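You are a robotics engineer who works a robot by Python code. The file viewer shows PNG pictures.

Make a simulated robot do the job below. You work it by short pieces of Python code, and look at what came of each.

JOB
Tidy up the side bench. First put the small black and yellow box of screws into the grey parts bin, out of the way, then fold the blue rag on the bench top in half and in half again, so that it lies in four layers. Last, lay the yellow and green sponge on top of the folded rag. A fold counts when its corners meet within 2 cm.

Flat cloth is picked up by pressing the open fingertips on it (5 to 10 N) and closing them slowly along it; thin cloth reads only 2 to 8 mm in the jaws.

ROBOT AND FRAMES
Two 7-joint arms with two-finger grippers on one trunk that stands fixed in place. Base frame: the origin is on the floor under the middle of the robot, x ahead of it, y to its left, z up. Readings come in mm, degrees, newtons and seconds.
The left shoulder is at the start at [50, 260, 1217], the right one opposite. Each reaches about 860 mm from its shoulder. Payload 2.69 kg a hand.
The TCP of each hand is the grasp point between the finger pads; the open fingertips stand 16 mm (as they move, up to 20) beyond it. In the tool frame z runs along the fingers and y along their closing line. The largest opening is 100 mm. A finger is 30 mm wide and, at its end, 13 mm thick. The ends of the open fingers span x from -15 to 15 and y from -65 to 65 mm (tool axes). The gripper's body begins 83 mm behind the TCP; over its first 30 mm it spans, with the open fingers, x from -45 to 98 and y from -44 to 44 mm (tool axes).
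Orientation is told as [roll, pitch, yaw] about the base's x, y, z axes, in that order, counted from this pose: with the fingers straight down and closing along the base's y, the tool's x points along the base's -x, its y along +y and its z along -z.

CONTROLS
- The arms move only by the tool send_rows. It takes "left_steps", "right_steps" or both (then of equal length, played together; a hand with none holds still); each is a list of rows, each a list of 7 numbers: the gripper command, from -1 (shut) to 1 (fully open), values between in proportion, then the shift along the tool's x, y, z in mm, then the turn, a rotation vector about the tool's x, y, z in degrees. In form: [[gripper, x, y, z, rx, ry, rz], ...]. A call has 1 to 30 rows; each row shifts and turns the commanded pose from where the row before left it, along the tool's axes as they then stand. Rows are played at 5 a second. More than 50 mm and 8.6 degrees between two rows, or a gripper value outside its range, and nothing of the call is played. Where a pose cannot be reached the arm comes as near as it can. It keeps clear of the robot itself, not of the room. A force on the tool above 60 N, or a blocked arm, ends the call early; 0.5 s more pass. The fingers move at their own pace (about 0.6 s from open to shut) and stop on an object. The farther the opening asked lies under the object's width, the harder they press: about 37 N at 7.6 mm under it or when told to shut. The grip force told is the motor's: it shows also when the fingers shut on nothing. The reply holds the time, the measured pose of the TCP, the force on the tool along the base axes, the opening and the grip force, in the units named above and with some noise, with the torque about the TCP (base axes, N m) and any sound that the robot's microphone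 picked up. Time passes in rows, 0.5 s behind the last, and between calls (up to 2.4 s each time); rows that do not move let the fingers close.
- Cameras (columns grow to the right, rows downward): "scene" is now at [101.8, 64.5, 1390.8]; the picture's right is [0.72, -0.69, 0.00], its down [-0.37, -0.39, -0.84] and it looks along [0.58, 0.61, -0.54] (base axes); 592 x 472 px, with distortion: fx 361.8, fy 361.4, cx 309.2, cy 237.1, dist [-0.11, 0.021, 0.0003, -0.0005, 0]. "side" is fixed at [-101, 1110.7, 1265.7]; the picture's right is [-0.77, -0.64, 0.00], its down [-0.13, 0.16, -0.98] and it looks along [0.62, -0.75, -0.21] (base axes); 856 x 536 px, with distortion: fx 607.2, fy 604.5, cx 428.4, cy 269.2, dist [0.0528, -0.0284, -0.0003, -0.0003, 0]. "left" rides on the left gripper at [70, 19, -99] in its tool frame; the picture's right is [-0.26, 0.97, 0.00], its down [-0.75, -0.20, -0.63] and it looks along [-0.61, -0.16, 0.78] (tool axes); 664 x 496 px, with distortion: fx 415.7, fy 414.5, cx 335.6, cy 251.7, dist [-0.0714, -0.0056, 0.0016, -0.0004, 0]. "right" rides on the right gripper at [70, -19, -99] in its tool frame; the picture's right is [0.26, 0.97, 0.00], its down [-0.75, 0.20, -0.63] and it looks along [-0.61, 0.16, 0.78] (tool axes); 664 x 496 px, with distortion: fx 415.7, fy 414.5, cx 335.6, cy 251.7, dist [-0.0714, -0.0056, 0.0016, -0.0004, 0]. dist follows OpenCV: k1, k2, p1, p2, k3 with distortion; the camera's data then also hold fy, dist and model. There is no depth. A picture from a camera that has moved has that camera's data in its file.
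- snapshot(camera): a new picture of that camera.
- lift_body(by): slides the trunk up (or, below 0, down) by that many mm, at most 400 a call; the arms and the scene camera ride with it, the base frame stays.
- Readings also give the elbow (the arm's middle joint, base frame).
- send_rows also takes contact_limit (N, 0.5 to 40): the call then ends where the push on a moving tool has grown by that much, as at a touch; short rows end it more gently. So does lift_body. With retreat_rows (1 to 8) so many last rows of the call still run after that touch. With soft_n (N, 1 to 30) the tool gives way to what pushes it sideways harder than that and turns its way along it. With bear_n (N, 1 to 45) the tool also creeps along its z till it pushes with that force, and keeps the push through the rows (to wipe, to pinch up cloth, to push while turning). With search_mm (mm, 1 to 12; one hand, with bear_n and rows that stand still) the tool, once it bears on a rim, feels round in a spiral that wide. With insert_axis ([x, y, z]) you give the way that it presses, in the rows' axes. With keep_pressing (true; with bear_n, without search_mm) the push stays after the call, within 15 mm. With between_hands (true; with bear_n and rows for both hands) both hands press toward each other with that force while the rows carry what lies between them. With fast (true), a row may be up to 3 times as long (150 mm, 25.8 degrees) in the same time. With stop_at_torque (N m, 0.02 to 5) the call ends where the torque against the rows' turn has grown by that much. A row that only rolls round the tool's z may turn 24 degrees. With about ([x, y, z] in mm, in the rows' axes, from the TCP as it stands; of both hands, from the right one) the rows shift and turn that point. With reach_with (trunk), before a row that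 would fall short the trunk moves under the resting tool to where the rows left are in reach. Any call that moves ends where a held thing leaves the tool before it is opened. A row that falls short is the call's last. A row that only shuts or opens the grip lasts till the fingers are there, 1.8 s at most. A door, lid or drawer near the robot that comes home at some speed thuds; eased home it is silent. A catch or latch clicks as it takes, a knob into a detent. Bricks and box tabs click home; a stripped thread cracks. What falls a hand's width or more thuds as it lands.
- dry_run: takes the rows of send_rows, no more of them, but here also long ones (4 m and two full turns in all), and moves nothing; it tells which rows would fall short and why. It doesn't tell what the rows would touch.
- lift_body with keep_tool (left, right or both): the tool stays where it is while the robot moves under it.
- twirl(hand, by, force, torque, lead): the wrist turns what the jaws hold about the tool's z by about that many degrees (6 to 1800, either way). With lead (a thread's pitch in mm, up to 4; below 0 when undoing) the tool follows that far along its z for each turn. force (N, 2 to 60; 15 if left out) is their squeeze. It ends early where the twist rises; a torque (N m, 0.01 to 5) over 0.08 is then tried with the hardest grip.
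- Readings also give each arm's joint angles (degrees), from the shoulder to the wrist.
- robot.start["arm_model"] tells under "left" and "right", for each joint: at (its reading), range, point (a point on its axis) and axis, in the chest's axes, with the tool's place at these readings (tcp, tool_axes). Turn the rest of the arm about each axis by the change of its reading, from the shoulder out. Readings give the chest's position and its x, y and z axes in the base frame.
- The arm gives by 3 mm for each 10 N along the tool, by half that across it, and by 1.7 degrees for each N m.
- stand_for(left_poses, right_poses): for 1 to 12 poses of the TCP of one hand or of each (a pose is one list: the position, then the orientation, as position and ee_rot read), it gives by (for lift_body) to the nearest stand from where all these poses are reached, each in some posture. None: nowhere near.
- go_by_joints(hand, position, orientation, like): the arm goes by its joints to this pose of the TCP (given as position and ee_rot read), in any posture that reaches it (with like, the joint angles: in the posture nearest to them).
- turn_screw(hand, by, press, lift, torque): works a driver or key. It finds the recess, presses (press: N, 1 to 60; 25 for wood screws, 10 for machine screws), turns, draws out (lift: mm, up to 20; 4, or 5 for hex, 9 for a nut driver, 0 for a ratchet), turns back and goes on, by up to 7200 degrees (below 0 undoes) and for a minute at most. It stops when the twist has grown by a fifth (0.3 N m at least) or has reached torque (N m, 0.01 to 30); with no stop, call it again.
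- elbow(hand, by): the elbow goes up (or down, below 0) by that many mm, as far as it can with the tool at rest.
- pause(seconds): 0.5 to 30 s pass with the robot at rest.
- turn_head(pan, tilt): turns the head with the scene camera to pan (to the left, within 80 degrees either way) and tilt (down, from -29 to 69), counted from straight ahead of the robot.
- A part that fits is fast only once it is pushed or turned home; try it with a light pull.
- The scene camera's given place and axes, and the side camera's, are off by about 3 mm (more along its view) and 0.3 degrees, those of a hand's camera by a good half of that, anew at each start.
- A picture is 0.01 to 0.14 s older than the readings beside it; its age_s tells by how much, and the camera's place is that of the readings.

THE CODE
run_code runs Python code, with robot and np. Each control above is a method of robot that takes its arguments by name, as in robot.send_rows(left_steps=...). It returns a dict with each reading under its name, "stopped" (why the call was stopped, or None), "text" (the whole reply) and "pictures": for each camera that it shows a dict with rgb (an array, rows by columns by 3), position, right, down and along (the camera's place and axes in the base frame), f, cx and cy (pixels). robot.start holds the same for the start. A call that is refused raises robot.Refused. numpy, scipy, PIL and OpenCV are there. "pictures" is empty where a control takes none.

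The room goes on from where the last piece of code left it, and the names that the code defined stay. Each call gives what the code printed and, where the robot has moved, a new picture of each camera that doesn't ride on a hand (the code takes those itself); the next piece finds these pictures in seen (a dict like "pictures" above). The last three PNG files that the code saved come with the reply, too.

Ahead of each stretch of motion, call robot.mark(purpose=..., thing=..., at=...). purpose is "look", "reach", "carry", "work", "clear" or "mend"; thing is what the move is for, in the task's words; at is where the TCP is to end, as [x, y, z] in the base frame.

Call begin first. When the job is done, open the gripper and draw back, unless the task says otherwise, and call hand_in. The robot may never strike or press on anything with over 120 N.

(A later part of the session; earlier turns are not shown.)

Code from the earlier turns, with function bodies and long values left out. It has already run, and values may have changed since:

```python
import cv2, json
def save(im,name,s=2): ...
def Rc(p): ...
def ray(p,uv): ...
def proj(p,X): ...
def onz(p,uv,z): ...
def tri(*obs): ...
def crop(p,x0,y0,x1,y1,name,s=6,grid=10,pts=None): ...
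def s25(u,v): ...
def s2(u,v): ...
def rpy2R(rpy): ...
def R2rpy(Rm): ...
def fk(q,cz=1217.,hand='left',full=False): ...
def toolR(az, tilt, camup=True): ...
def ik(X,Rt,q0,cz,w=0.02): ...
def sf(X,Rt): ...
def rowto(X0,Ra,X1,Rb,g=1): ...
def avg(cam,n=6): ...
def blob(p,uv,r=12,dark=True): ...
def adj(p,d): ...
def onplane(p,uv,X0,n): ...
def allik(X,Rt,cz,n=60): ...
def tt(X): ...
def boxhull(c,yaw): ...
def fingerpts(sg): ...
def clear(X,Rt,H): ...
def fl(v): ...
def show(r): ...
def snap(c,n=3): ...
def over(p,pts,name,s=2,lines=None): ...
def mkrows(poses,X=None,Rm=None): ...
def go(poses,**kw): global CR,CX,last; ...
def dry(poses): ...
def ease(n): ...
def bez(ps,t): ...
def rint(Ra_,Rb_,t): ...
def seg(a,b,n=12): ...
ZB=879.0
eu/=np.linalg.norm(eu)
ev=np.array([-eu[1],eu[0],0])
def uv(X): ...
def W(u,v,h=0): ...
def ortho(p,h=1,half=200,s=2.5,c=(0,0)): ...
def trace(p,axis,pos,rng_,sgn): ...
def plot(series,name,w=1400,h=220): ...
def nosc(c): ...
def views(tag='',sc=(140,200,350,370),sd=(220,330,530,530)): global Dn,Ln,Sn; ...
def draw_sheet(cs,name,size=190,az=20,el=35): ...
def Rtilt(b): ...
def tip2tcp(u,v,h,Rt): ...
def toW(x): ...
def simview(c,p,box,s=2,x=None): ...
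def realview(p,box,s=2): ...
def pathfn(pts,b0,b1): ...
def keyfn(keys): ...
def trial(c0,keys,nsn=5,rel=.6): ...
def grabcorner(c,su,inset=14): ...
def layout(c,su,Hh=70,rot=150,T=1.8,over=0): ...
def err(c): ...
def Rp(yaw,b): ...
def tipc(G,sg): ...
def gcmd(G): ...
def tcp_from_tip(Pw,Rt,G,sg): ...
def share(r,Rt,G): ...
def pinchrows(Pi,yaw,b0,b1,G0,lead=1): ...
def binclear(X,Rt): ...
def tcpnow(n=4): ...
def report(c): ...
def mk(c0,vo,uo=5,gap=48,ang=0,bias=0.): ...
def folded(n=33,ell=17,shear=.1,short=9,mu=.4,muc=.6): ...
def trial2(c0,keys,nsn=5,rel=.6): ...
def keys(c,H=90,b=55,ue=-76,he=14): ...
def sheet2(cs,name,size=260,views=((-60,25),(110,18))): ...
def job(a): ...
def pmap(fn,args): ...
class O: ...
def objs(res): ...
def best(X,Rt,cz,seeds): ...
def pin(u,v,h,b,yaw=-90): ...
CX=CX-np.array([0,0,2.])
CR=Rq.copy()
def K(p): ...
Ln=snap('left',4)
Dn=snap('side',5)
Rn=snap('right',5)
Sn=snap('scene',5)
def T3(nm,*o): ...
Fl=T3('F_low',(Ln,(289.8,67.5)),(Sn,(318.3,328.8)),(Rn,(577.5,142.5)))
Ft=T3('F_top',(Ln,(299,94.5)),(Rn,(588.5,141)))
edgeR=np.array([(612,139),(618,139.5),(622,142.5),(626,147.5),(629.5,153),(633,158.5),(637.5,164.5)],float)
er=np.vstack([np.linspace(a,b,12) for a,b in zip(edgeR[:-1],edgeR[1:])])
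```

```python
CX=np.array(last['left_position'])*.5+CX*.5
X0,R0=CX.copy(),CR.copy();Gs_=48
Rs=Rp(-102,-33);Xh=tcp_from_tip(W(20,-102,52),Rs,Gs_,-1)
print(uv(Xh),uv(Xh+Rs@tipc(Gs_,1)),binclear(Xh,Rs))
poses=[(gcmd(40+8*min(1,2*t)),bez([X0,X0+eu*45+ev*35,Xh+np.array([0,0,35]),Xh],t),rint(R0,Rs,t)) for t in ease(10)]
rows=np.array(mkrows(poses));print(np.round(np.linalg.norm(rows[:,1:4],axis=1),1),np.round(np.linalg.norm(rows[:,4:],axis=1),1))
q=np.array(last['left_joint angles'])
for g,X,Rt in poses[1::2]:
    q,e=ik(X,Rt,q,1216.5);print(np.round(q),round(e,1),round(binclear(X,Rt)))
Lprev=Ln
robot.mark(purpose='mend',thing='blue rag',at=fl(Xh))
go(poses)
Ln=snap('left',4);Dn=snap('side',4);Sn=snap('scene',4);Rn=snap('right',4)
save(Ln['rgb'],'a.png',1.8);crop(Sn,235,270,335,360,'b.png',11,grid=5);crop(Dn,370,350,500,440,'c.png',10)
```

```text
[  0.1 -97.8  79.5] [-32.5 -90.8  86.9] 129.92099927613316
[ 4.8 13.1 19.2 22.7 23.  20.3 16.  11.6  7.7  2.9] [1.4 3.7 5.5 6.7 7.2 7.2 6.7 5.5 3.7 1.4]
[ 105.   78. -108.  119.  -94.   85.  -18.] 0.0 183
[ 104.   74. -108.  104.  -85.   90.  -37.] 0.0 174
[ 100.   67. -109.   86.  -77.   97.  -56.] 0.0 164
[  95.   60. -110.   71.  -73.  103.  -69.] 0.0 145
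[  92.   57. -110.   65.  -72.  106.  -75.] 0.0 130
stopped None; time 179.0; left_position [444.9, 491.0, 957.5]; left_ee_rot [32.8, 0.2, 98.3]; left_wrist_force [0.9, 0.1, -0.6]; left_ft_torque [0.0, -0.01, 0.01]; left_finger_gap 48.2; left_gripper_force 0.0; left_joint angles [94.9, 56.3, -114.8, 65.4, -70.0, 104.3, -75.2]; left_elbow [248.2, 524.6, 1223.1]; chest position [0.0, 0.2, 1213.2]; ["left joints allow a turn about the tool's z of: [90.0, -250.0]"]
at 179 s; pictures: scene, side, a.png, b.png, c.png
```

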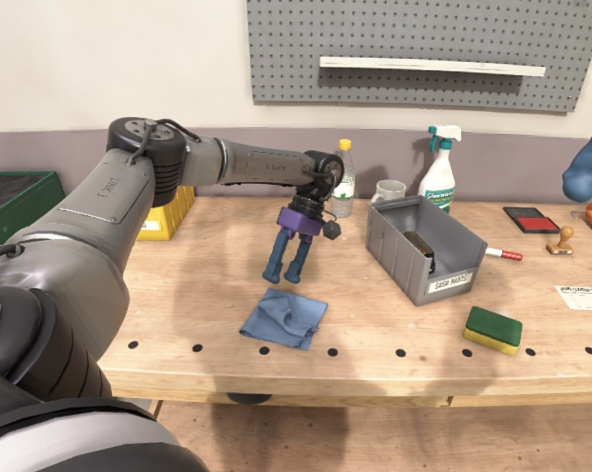

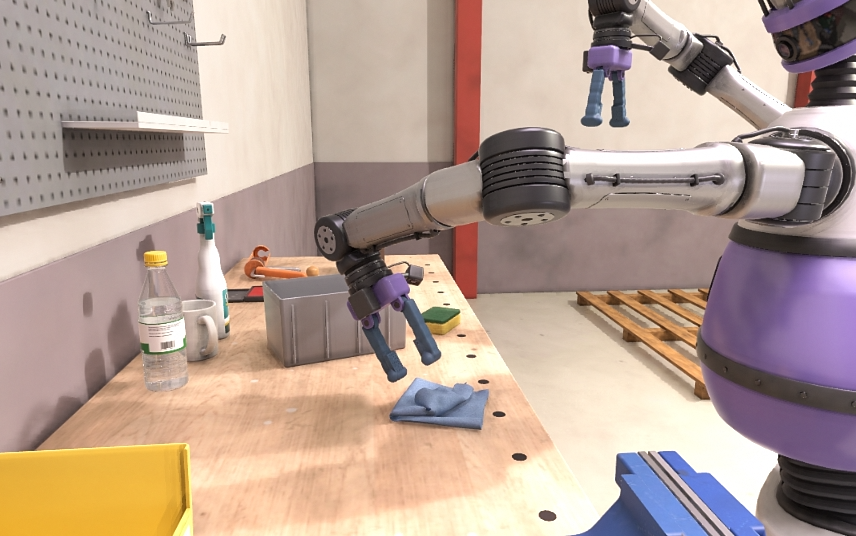

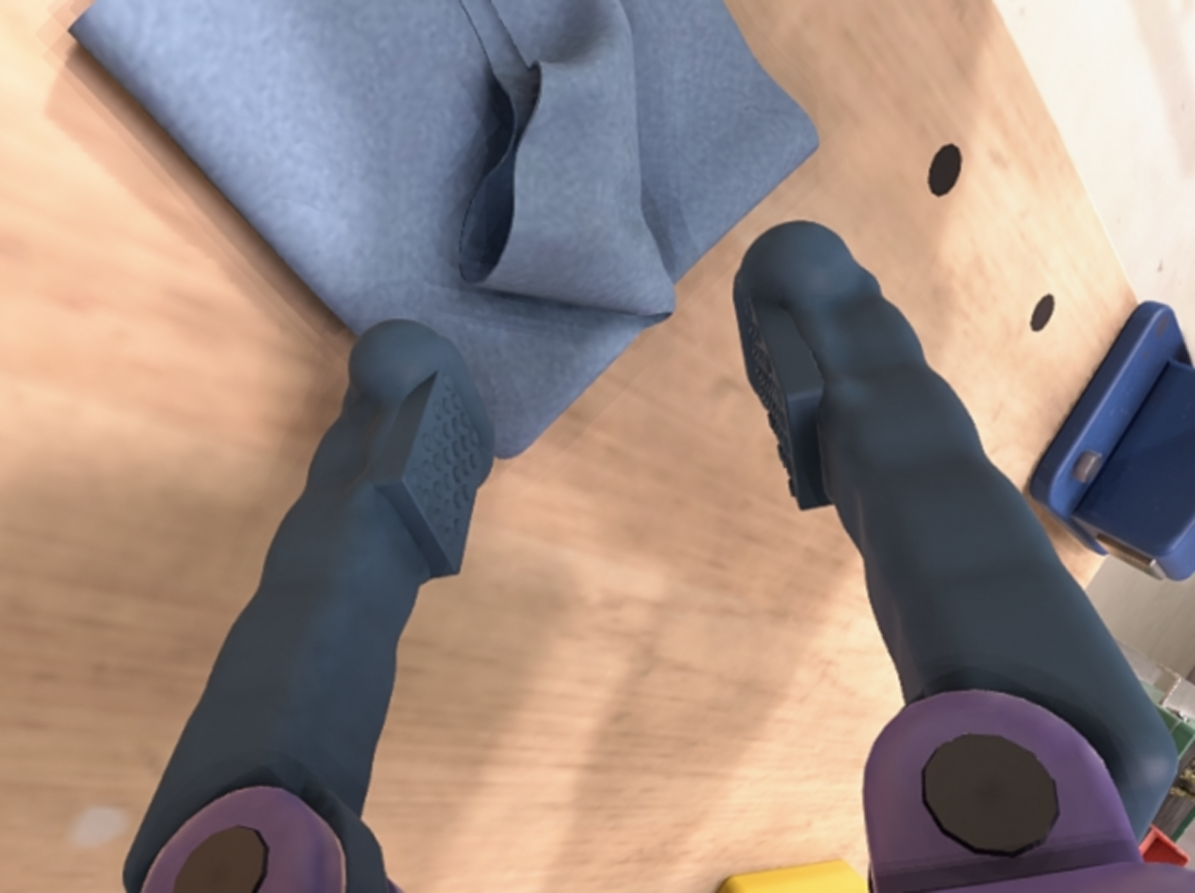

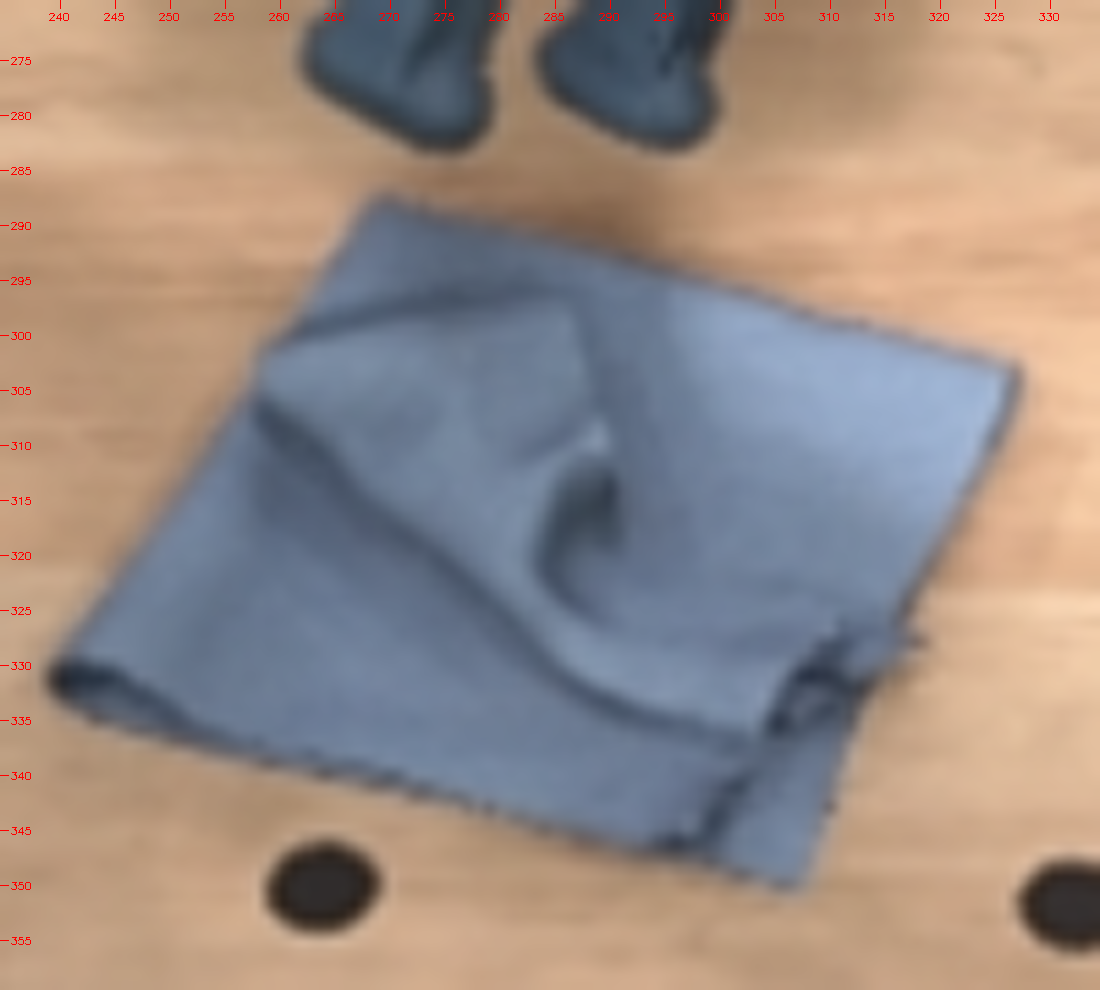

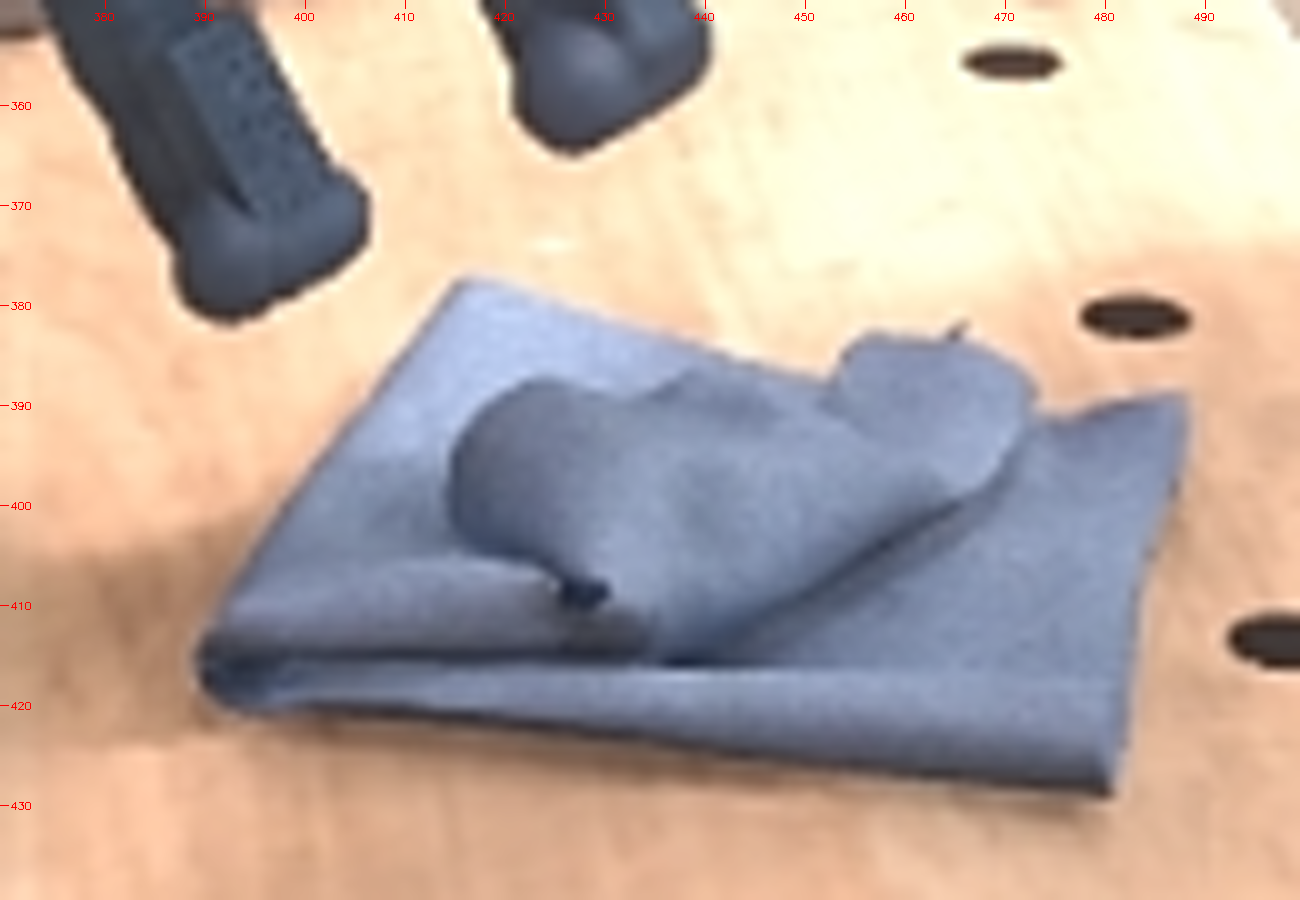

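```python
crop(Ln,230,0,390,190,'a.png',6,grid=10);crop(Rn,590,100,664,190,'b.png',11,grid=5)
g_=cv2.cvtColor(Lprev['rgb'],cv2.COLOR_RGB2GRAY)
p2=dict(Lprev);p2['rgb']=np.clip(Lprev['rgb'].astype(float)*1.7,0,255).astype(np.uint8);crop(p2,255,130,345,215,'c.png',11,grid=5)
```

```text
at 179 s; pictures: a.png, b.png, c.png
```

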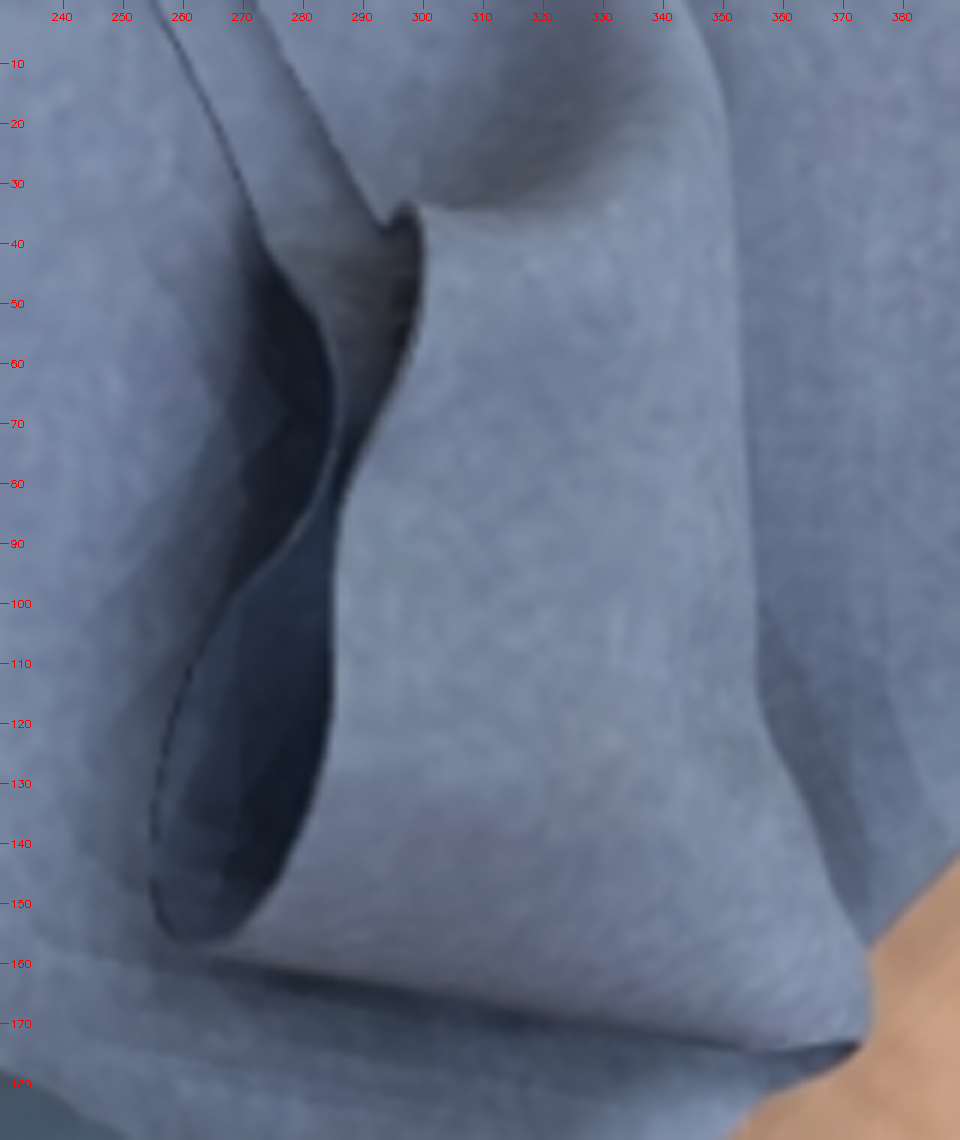

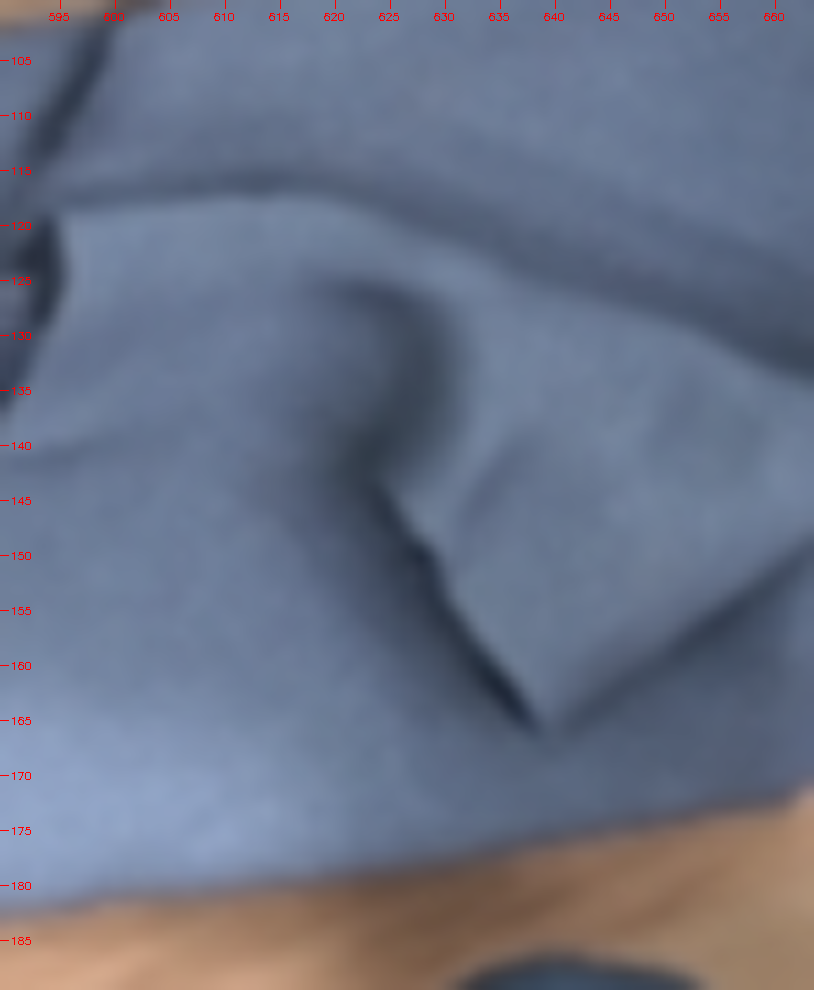

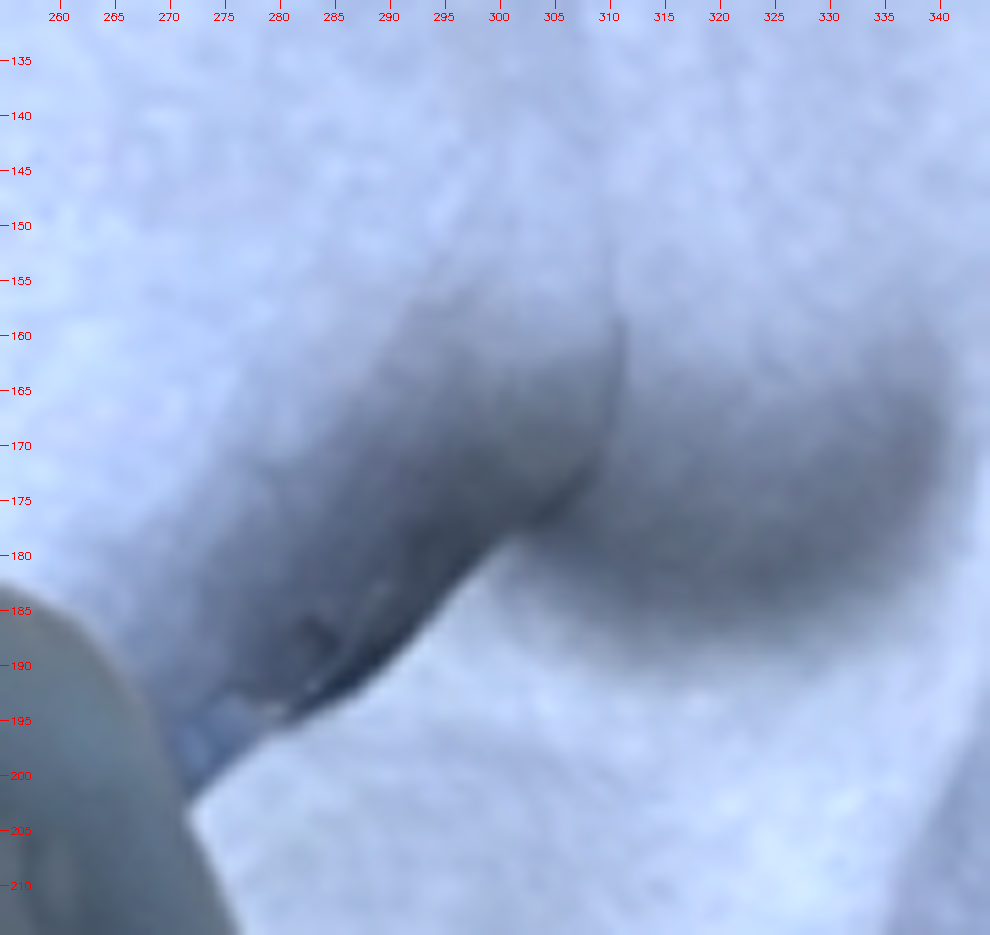

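```python
def match(pA,ptsA,pB,lineB):
    lb=np.array(lineB,float);er=np.vstack([np.linspace(a,b,10) for a,b in zip(lb[:-1],lb[1:])])
    for p in ptsA:
        o=[tri((pA,p),(pB,tuple(q))) for q in er];d=[np.linalg.norm(np.cross(X-ray(pA,p)[0],ray(pA,p)[1])) for X,e in o];i=int(np.argmin(d))
        print(p,np.round(er[i]),np.round(uv(o[i][0]),1),round(d[i],1),'side',np.round(proj(Dn,o[i][0])[0],1),'right',np.round(proj(Rn,o[i][0])[0],1))
print('top edge')
match(Ln,[(275,5),(285,23),(293,37),(299,34),(300,45),(295,64),(287,83)],Lprev,[(306,125),(309,142),(311,160),(309,172),(301,178.5),(292,188),(283,194.5),(272,202)])
match(Ln,[(287,83),(285,100),(284,122),(279,141),(270,154),(261,156.5)],Rn,[(623,143),(628,149),(630.5,154),(634,160),(639.5,166.5)])
print('low edge')
match(Ln,[(265,20),(273,38),(282,52),(285.5,65),(284,78),(278,90),(268,99)],Lprev,[(299,142),(294,154),(290,162),(290,172),(289,183),(286,188),(282,193),(276,192.5),(270,196)])
T3('tip',(Ln,(261,156.5)),(Rn,(639.5,166.5)))
T3('tip2',(Ln,(272,152)),(Sn,(286,296.5)))
T3('kink',(Ln,(373,173.5)),(Dn,(429,409)))
for p in((256,125),(258,112),(264,102)): print(p,[np.round(uv(onz(Ln,p,ZB+h))[:2]).tolist() for h in(8,12,16)])
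# second-fold silhouette seen from the hand
for p in((40,17),(100,83),(150,135),(195,183),(283,254)): print(p,[np.round(uv(onz(Ln,p,ZB+h))[:2]).tolist() for h in(6,10,14)])
```

```text
top edge
(275, 5) [310. 152.] [ -43.8 -141.6    6. ] 0.2 side [448. 397.] right [611.7 137.5]
(285, 23) [311. 163.] [ -43.6 -134.5    6.6] 0.0 side [446.5 398.5] right [616.8 137.5]
(293, 37) [308. 173.] [ -42.4 -129.3   10. ] 0.0 side [444.7 397.6] right [621.5 139.2]
(299, 34) [302. 178.] [ -41.  -131.6   19.8] 0.0 side [444.3 390.7] right [623.4 143.3]
(300, 45) [296. 184.] [ -37.9 -129.1   23. ] 0.1 side [441.8 389.1] right [625.7 146.3]
(295, 64) [290. 189.] [ -33.2 -124.1   21.6] 0.0 side [437.8 390.8] right [627.6 148.8]
(287, 83) [286. 192.] [ -28.6 -118.4   16.4] 0.0 side [433.5 395.2] right [628.5 150. ]
(287, 83) [629. 150.] [ -28.5 -118.5   16.6] 0.0 side [433.5 395.1] right [628.5 150.1]
(285, 100) [631. 155.] [ -22.8 -115.4   21.3] 0.0 side [429.1 392.3] right [631.2 155.3]
(284, 122) [635. 161.] [ -16.2 -111.1   27.3] 0.2 side [424.  389.1] right [635.1 161.5]
(279, 141) [637. 164.] [ -11.2 -105.3   24.8] 0.1 side [419.4 391.7] right [636.9 163.6]
(270, 154) [636. 163.] [ -7.2 -99.3  15.7] 0.0 side [415.4 398.8] right [636.5 162.9]
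(261, 156.5) [634. 160.] [ -5.6 -95.7   4.2] 0.1 side [413.6 407. ] right [634.1 160. ]
low edge
(265, 20) [292. 158.] [ -34.5 -141.    12.9] 0.0 side [442. 392.] right [612.8 145.9]
(273, 38) [290. 169.] [ -32.9 -134.7   15.3] 0.0 side [439.7 392. ] right [617.7 147.4]
(282, 52) [289. 178.] [ -32.5 -129.4   17.4] 0.1 side [438.4 392. ] right [622.2 148.2]
(285.5, 65) [288. 185.] [ -31.  -124.9   18.2] 0.0 side [436.5 392.5] right [625.3 149.3]
(284, 78) [275. 193.] [ -25.  -124.1   26.5] 0.0 side [432.5 387. ] right [627.8 155.9]
(278, 90) [277. 193.] [ -23.5 -119.    18. ] 0.0 side [430.4 393.6] right [627.6 153.9]
(268, 99) [287. 186.] [ -23.7 -111.6   -1.8] 0.1 side [428.9 408.1] right [625.1 147.2]
tip [  -3.9 -100.3   21. ] [3.0, 3.0]
tip2 [  -6.7 -103.3   23.3] [0.3, 0.3]
kink [-41.4 -61.6  21.6] [0.4, 0.4]
(256, 125) [[-11.0, -110.0], [-10.0, -111.0], [-9.0, -113.0]]
(258, 112) [[-14.0, -113.0], [-14.0, -115.0], [-13.0, -116.0]]
(264, 102) [[-19.0, -115.0], [-18.0, -116.0], [-17.0, -118.0]]
(40, 17) [[26.0, -180.0], [26.0, -180.0], [26.0, -180.0]]
(100, 83) [[26.0, -155.0], [26.0, -155.0], [26.0, -156.0]]
(150, 135) [[24.0, -131.0], [24.0, -132.0], [24.0, -133.0]]
(195, 183) [[23.0, -106.0], [23.0, -107.0], [23.0, -109.0]]
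(283, 254) [[14.0, -49.0], [14.0, -52.0], [14.0, -55.0]]
at 179 s; pictures: none, as the robot has not moved
```

```python
Xm=np.array(last['left_position']);print(uv(Xm+CR@tipc(48,-1)),uv(CX+CR@tipc(48,-1)))
foot=np.array([-45.8,-87.6]);nn=np.array([.94,-.34])
def sw(s,h,b=-33,yaw=-105,G=48):
    p=foot+nn*s;Rt=Rp(yaw,b);return (gcmd(G),tcp_from_tip(W(p[0],p[1],h),Rt,G,-1),Rt)
poses=[sw(66,47,yaw=-103),sw(60,38,yaw=-104),sw(56,29),sw(53.5,24),sw(49.5,23),sw(45.5,24),sw(40.5,29.5),sw(34,36.5),sw(26,41.5),sw(17,43.5),sw(12,44)]
q=np.array(last['left_joint angles'])
for g,X,Rt in poses[::2]:
    q,e=ik(X,Rt,q,1213);print(np.round(q),round(e,1),np.round(uv(X+Rt@tipc(48,-1)),1))
robot.mark(purpose='mend',thing='blue rag',at=fl(poses[-1][1]))
go(poses)
def v3():
    global Ln,Dn,Sn,Rn
    Ln=snap('left',3);Dn=snap('side',3);Sn=snap('scene',3);Rn=snap('right',3)
    save(Ln['rgb'],'a.png',1.8);crop(Sn,225,270,335,365,'b.png',10,grid=5);crop(Dn,375,350,505,440,'c.png',10)
v3()
```

```text
[  19.9 -101.2   51. ] [  20. -102.   52.]
[  95.   56. -115.   67.  -70.  104.  -74.] 0.0 [  16.2 -110.    47. ]
[  93.   57. -115.   69.  -71.  101.  -75.] 0.0 [   6.8 -106.6   29. ]
[  93.   58. -116.   71.  -71.  101.  -75.] 0.0 [   0.7 -104.4   23. ]
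[  94.   60. -116.   74.  -72.  101.  -73.] 0.0 [  -7.7 -101.4   29.5]
[  96.   63. -116.   78.  -72.  102.  -71.] 0.0 [-21.4 -96.4  41.5]
[  97.   66. -116.   82.  -73.  102.  -70.] 0.0 [-34.5 -91.7  44. ]
stopped None; time 181.6; left_position [390.5, 484.1, 949.3]; left_ee_rot [32.9, 0.2, 95.6]; left_wrist_force [-0.1, -0.6, -0.4]; left_ft_torque [0.02, -0.01, 0.04]; left_finger_gap 48.2; left_gripper_force 0.2; left_joint angles [95.6, 65.5, -115.1, 81.6, -73.4, 101.6, -70.5]; left_elbow [202.0, 555.2, 1225.7]; chest position [-0.6, -0.3, 1219.6]; ["left joints allow a turn about the tool's z of: [100.0, -240.0]"]
at 182 s; pictures: scene, side, a.png, b.png, c.png
```

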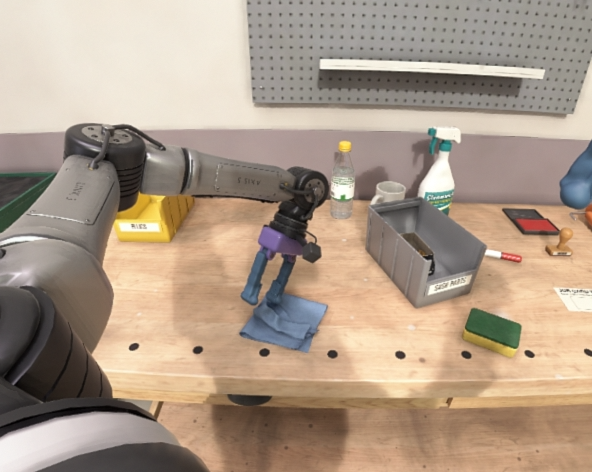

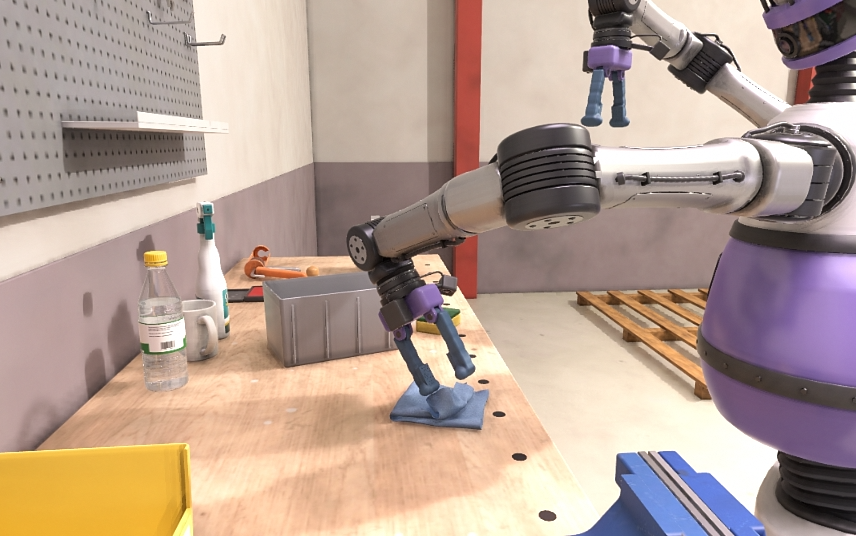

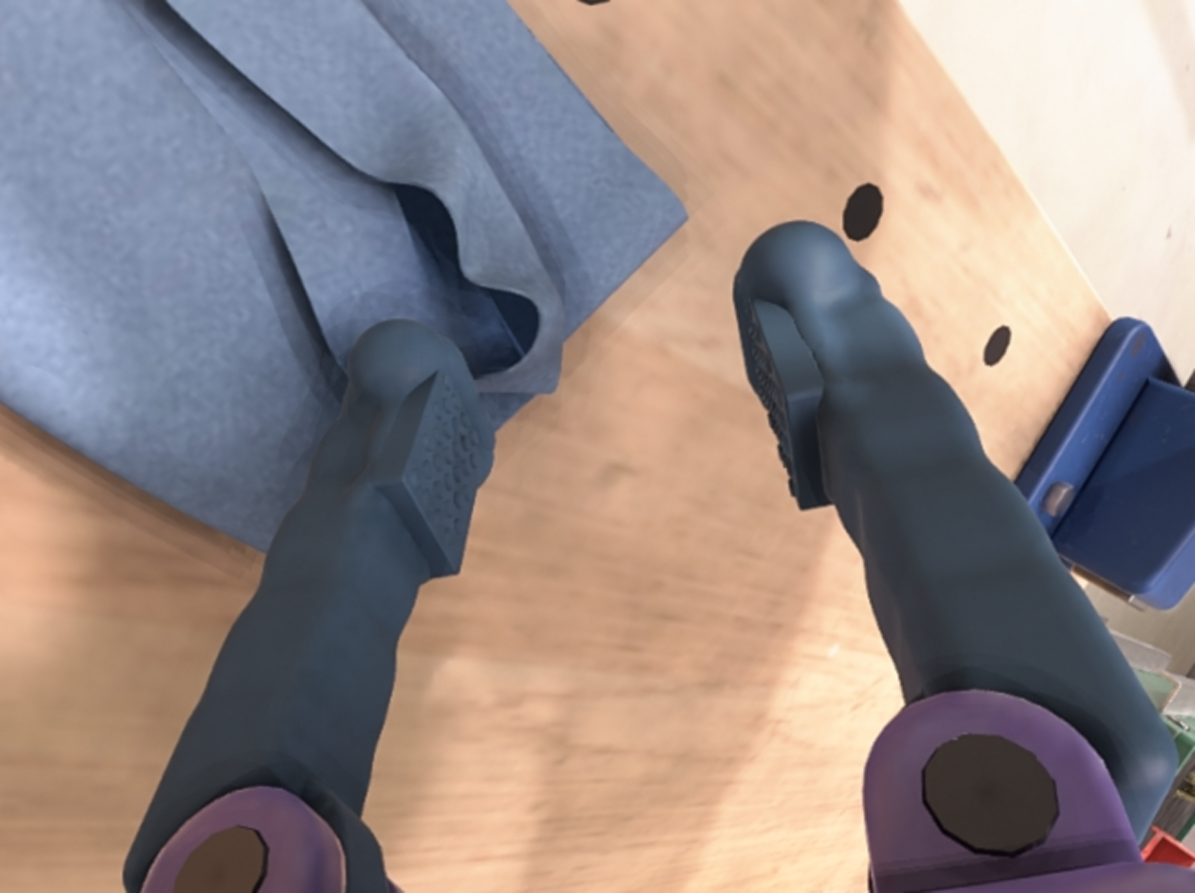

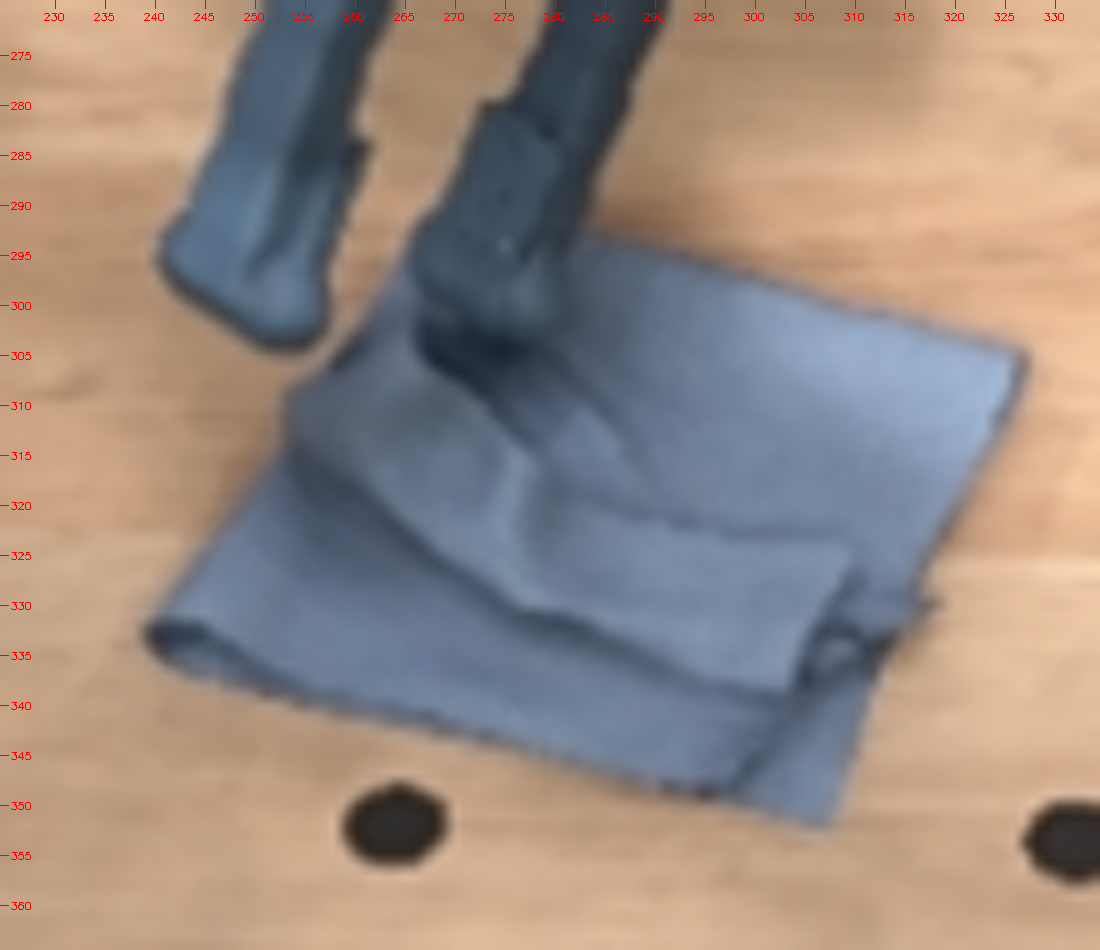

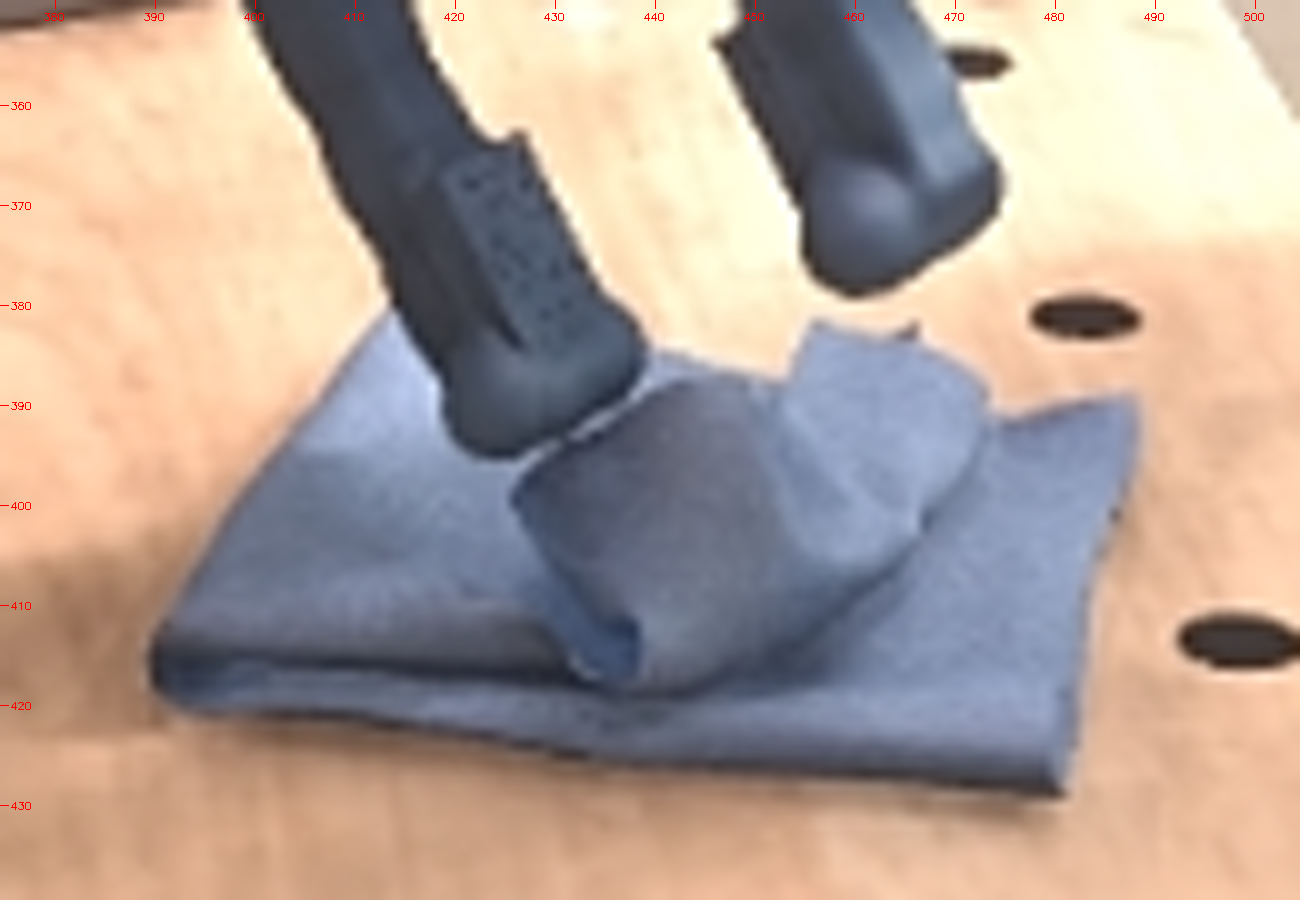

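```python
Xm=np.array(last['left_position']);Pc=Xm+CR@tipc(48,-1);print('lobe',uv(Pc),uv(Pc+CR[:,0]*8),uv(Pc-CR[:,0]*8),proj(Dn,Pc+CR[:,0]*8),proj(Dn,Pc-CR[:,0]*8))
T3('tip',(Ln,(262,211)),(Dn,(425.5,398)))
T3('kink',(Ln,(308,217)),(Dn,(438,417)),(Sn,(253,311)))
print('top layer edge')
topS=[(309.5,323.5),(296,322.5),(284,320),(278.5,316.5),(274,310),(269,306.5),(266,304)]
match(Ln,[(100,8),(150,52),(200,93),(222,102),(240,106),(252,125),(257,152),(280,161),(298,175),(292,198),(275,208)],Sn,topS)
print('low layer edge')
match(Ln,[(110,55),(135,90),(150,115),(168,160),(184,198)],Sn,[(296,324),(291,320),(289,316),(285,310.5),(280.5,306),(277,303)])
crop(Ln,120,60,340,260,'a.png',5);crop(Rn,575,95,664,190,'b.png',10,grid=5)
```

```text
lobe [-33.8 -89.7  42.8] [-35.8 -97.4  42.8] [-31.7 -81.9  42.8] [[433.7 384.3]] [[427.4 388. ]]
tip [-36.5 -79.4  28.8] [6.5, 6.5]
kink [-56.8 -56.4  13.9] [1.3, 1.1, 1.8]
top layer edge
(100, 8) [302. 323.] [ -46.7 -159.9   17.1] 0.6 side [453.4 385.8] right [603.3 139.8]
(150, 52) [293. 322.] [ -49.8 -142.8   14.8] 0.2 side [452.1 391.8] right [615.2 136.2]
(200, 93) [283. 320.] [ -53.9 -123.9   16. ] 0.3 side [451.1 396.3] right [630. 133.]
(222, 102) [280. 318.] [ -56.9 -119.    21.8] 0.0 side [452.1 394.2] right [636.5 132.5]
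(240, 106) [278. 316.] [ -59.8 -116.    28. ] 0.1 side [453.5 391.2] right [641.9 132.3]
(252, 125) [276. 312.] [ -58.3 -110.3   33.3] 0.4 side [451.3 389.2] right [647.9 134.9]
(257, 152) [273. 310.] [ -54.  -102.8   33.3] 0.2 side [447.  390.8] right [652.2 137.6]
(280, 161) [270. 307.] [-57.2 -97.9  39.9] 0.1 side [448.1 388. ] right [659.4 137.3]
(298, 175) [267. 305.] [-58.4 -92.2  44.7] 0.1 side [447.7 386.5] right [665.9 137.8]
(292, 198) [266. 304.] [-52.7 -85.4  40. ] 1.1 side [442.4 390.9] right [667.1 140.1]
(275, 208) [266. 304.] [-46.7 -81.8  32.8] 0.4 side [437.5 396.2] right [664.8 141.8]
low layer edge
(110, 55) [296. 324.] [ -41.2 -146.1    2.5] 2.3 side [447.3 397.8] right [606.5 138.4]
(135, 90) [293. 321.] [ -38.8 -135.3    2.8] 0.2 side [443.6 400.2] right [613.7 139.7]
(150, 115) [290. 317.] [ -36.7 -127.4    8.2] 0.1 side [440.6 398.7] right [620.7 142.5]
(168, 160) [285. 310.] [ -30.6 -114.1   15.4] 0.1 side [433.9 397.2] right [631.3 148.3]
(184, 198) [280. 306.] [ -25.3 -101.    17.4] 0.2 side [427.6 399. ] right [639.9 151.9]
at 182 s; pictures: a.png, b.png
```

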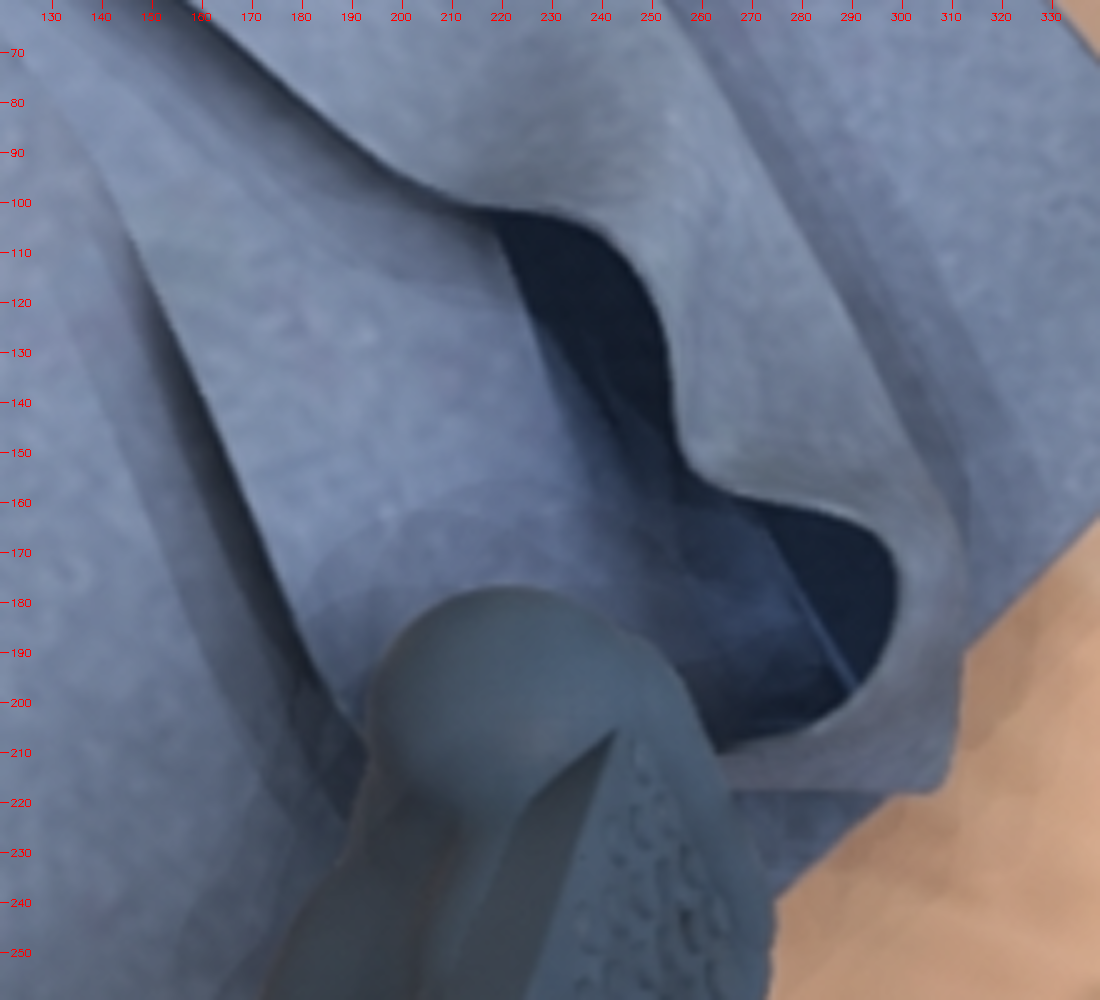

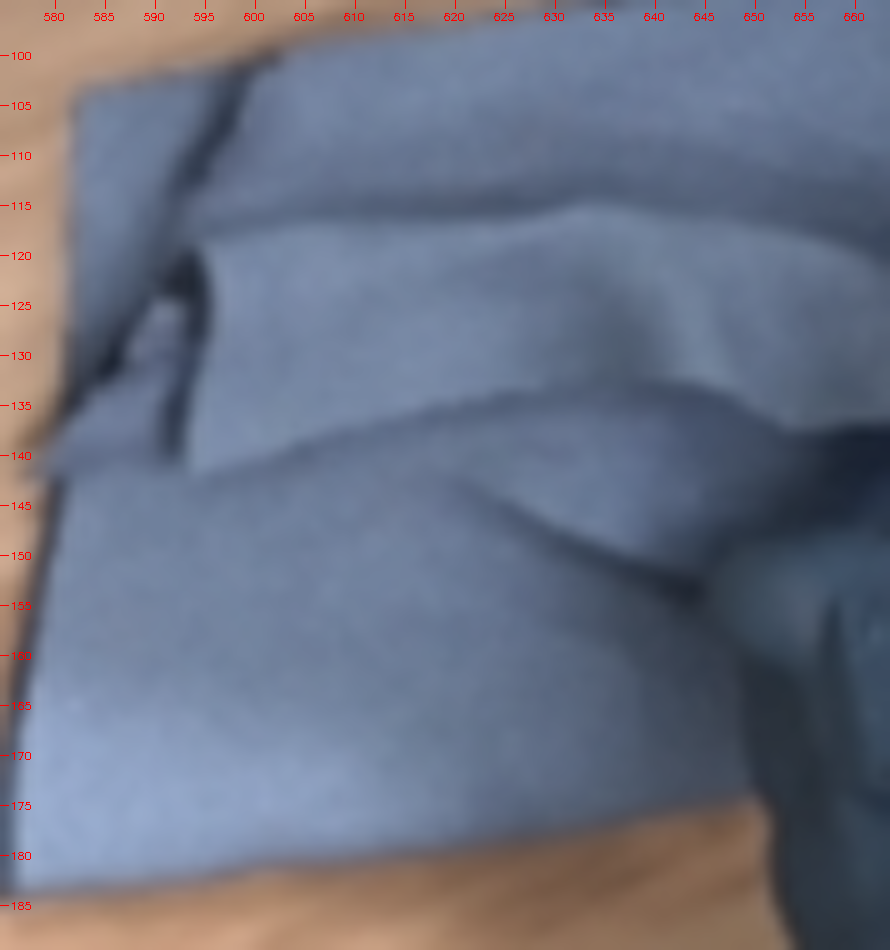

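```python
def lw(u,v,h,b=-33,yaw=-105,G=48):
    Rt=Rp(yaw,b);return (gcmd(G),tcp_from_tip(W(u,v,h),Rt,G,-1),Rt)
poses=[lw(-33.5,-92,48),lw(-26,-93,50,-35),lw(-14,-94,48,-37,-103),lw(-6,-94.5,44,-38,-102)]
robot.mark(purpose='mend',thing='blue rag',at=fl(poses[-1][1]))
go(poses);v3()
```

```text
stopped None; time 182.9; left_position [421.0, 490.2, 951.7]; left_ee_rot [38.0, 0.0, 98.5]; left_wrist_force [-0.2, -0.3, 0.4]; left_ft_torque [-0.03, -0.01, 0.02]; left_finger_gap 48.2; left_gripper_force 0.0; left_joint angles [92.6, 57.5, -114.5, 67.2, -69.4, 106.6, -74.2]; left_elbow [242.5, 527.5, 1223.1]; chest position [-0.5, -0.4, 1219.6]; ["left joints allow a turn about the tool's z of: [100.0, -250.0]"]
at 183 s; pictures: scene, side, a.png, b.png, c.png
```

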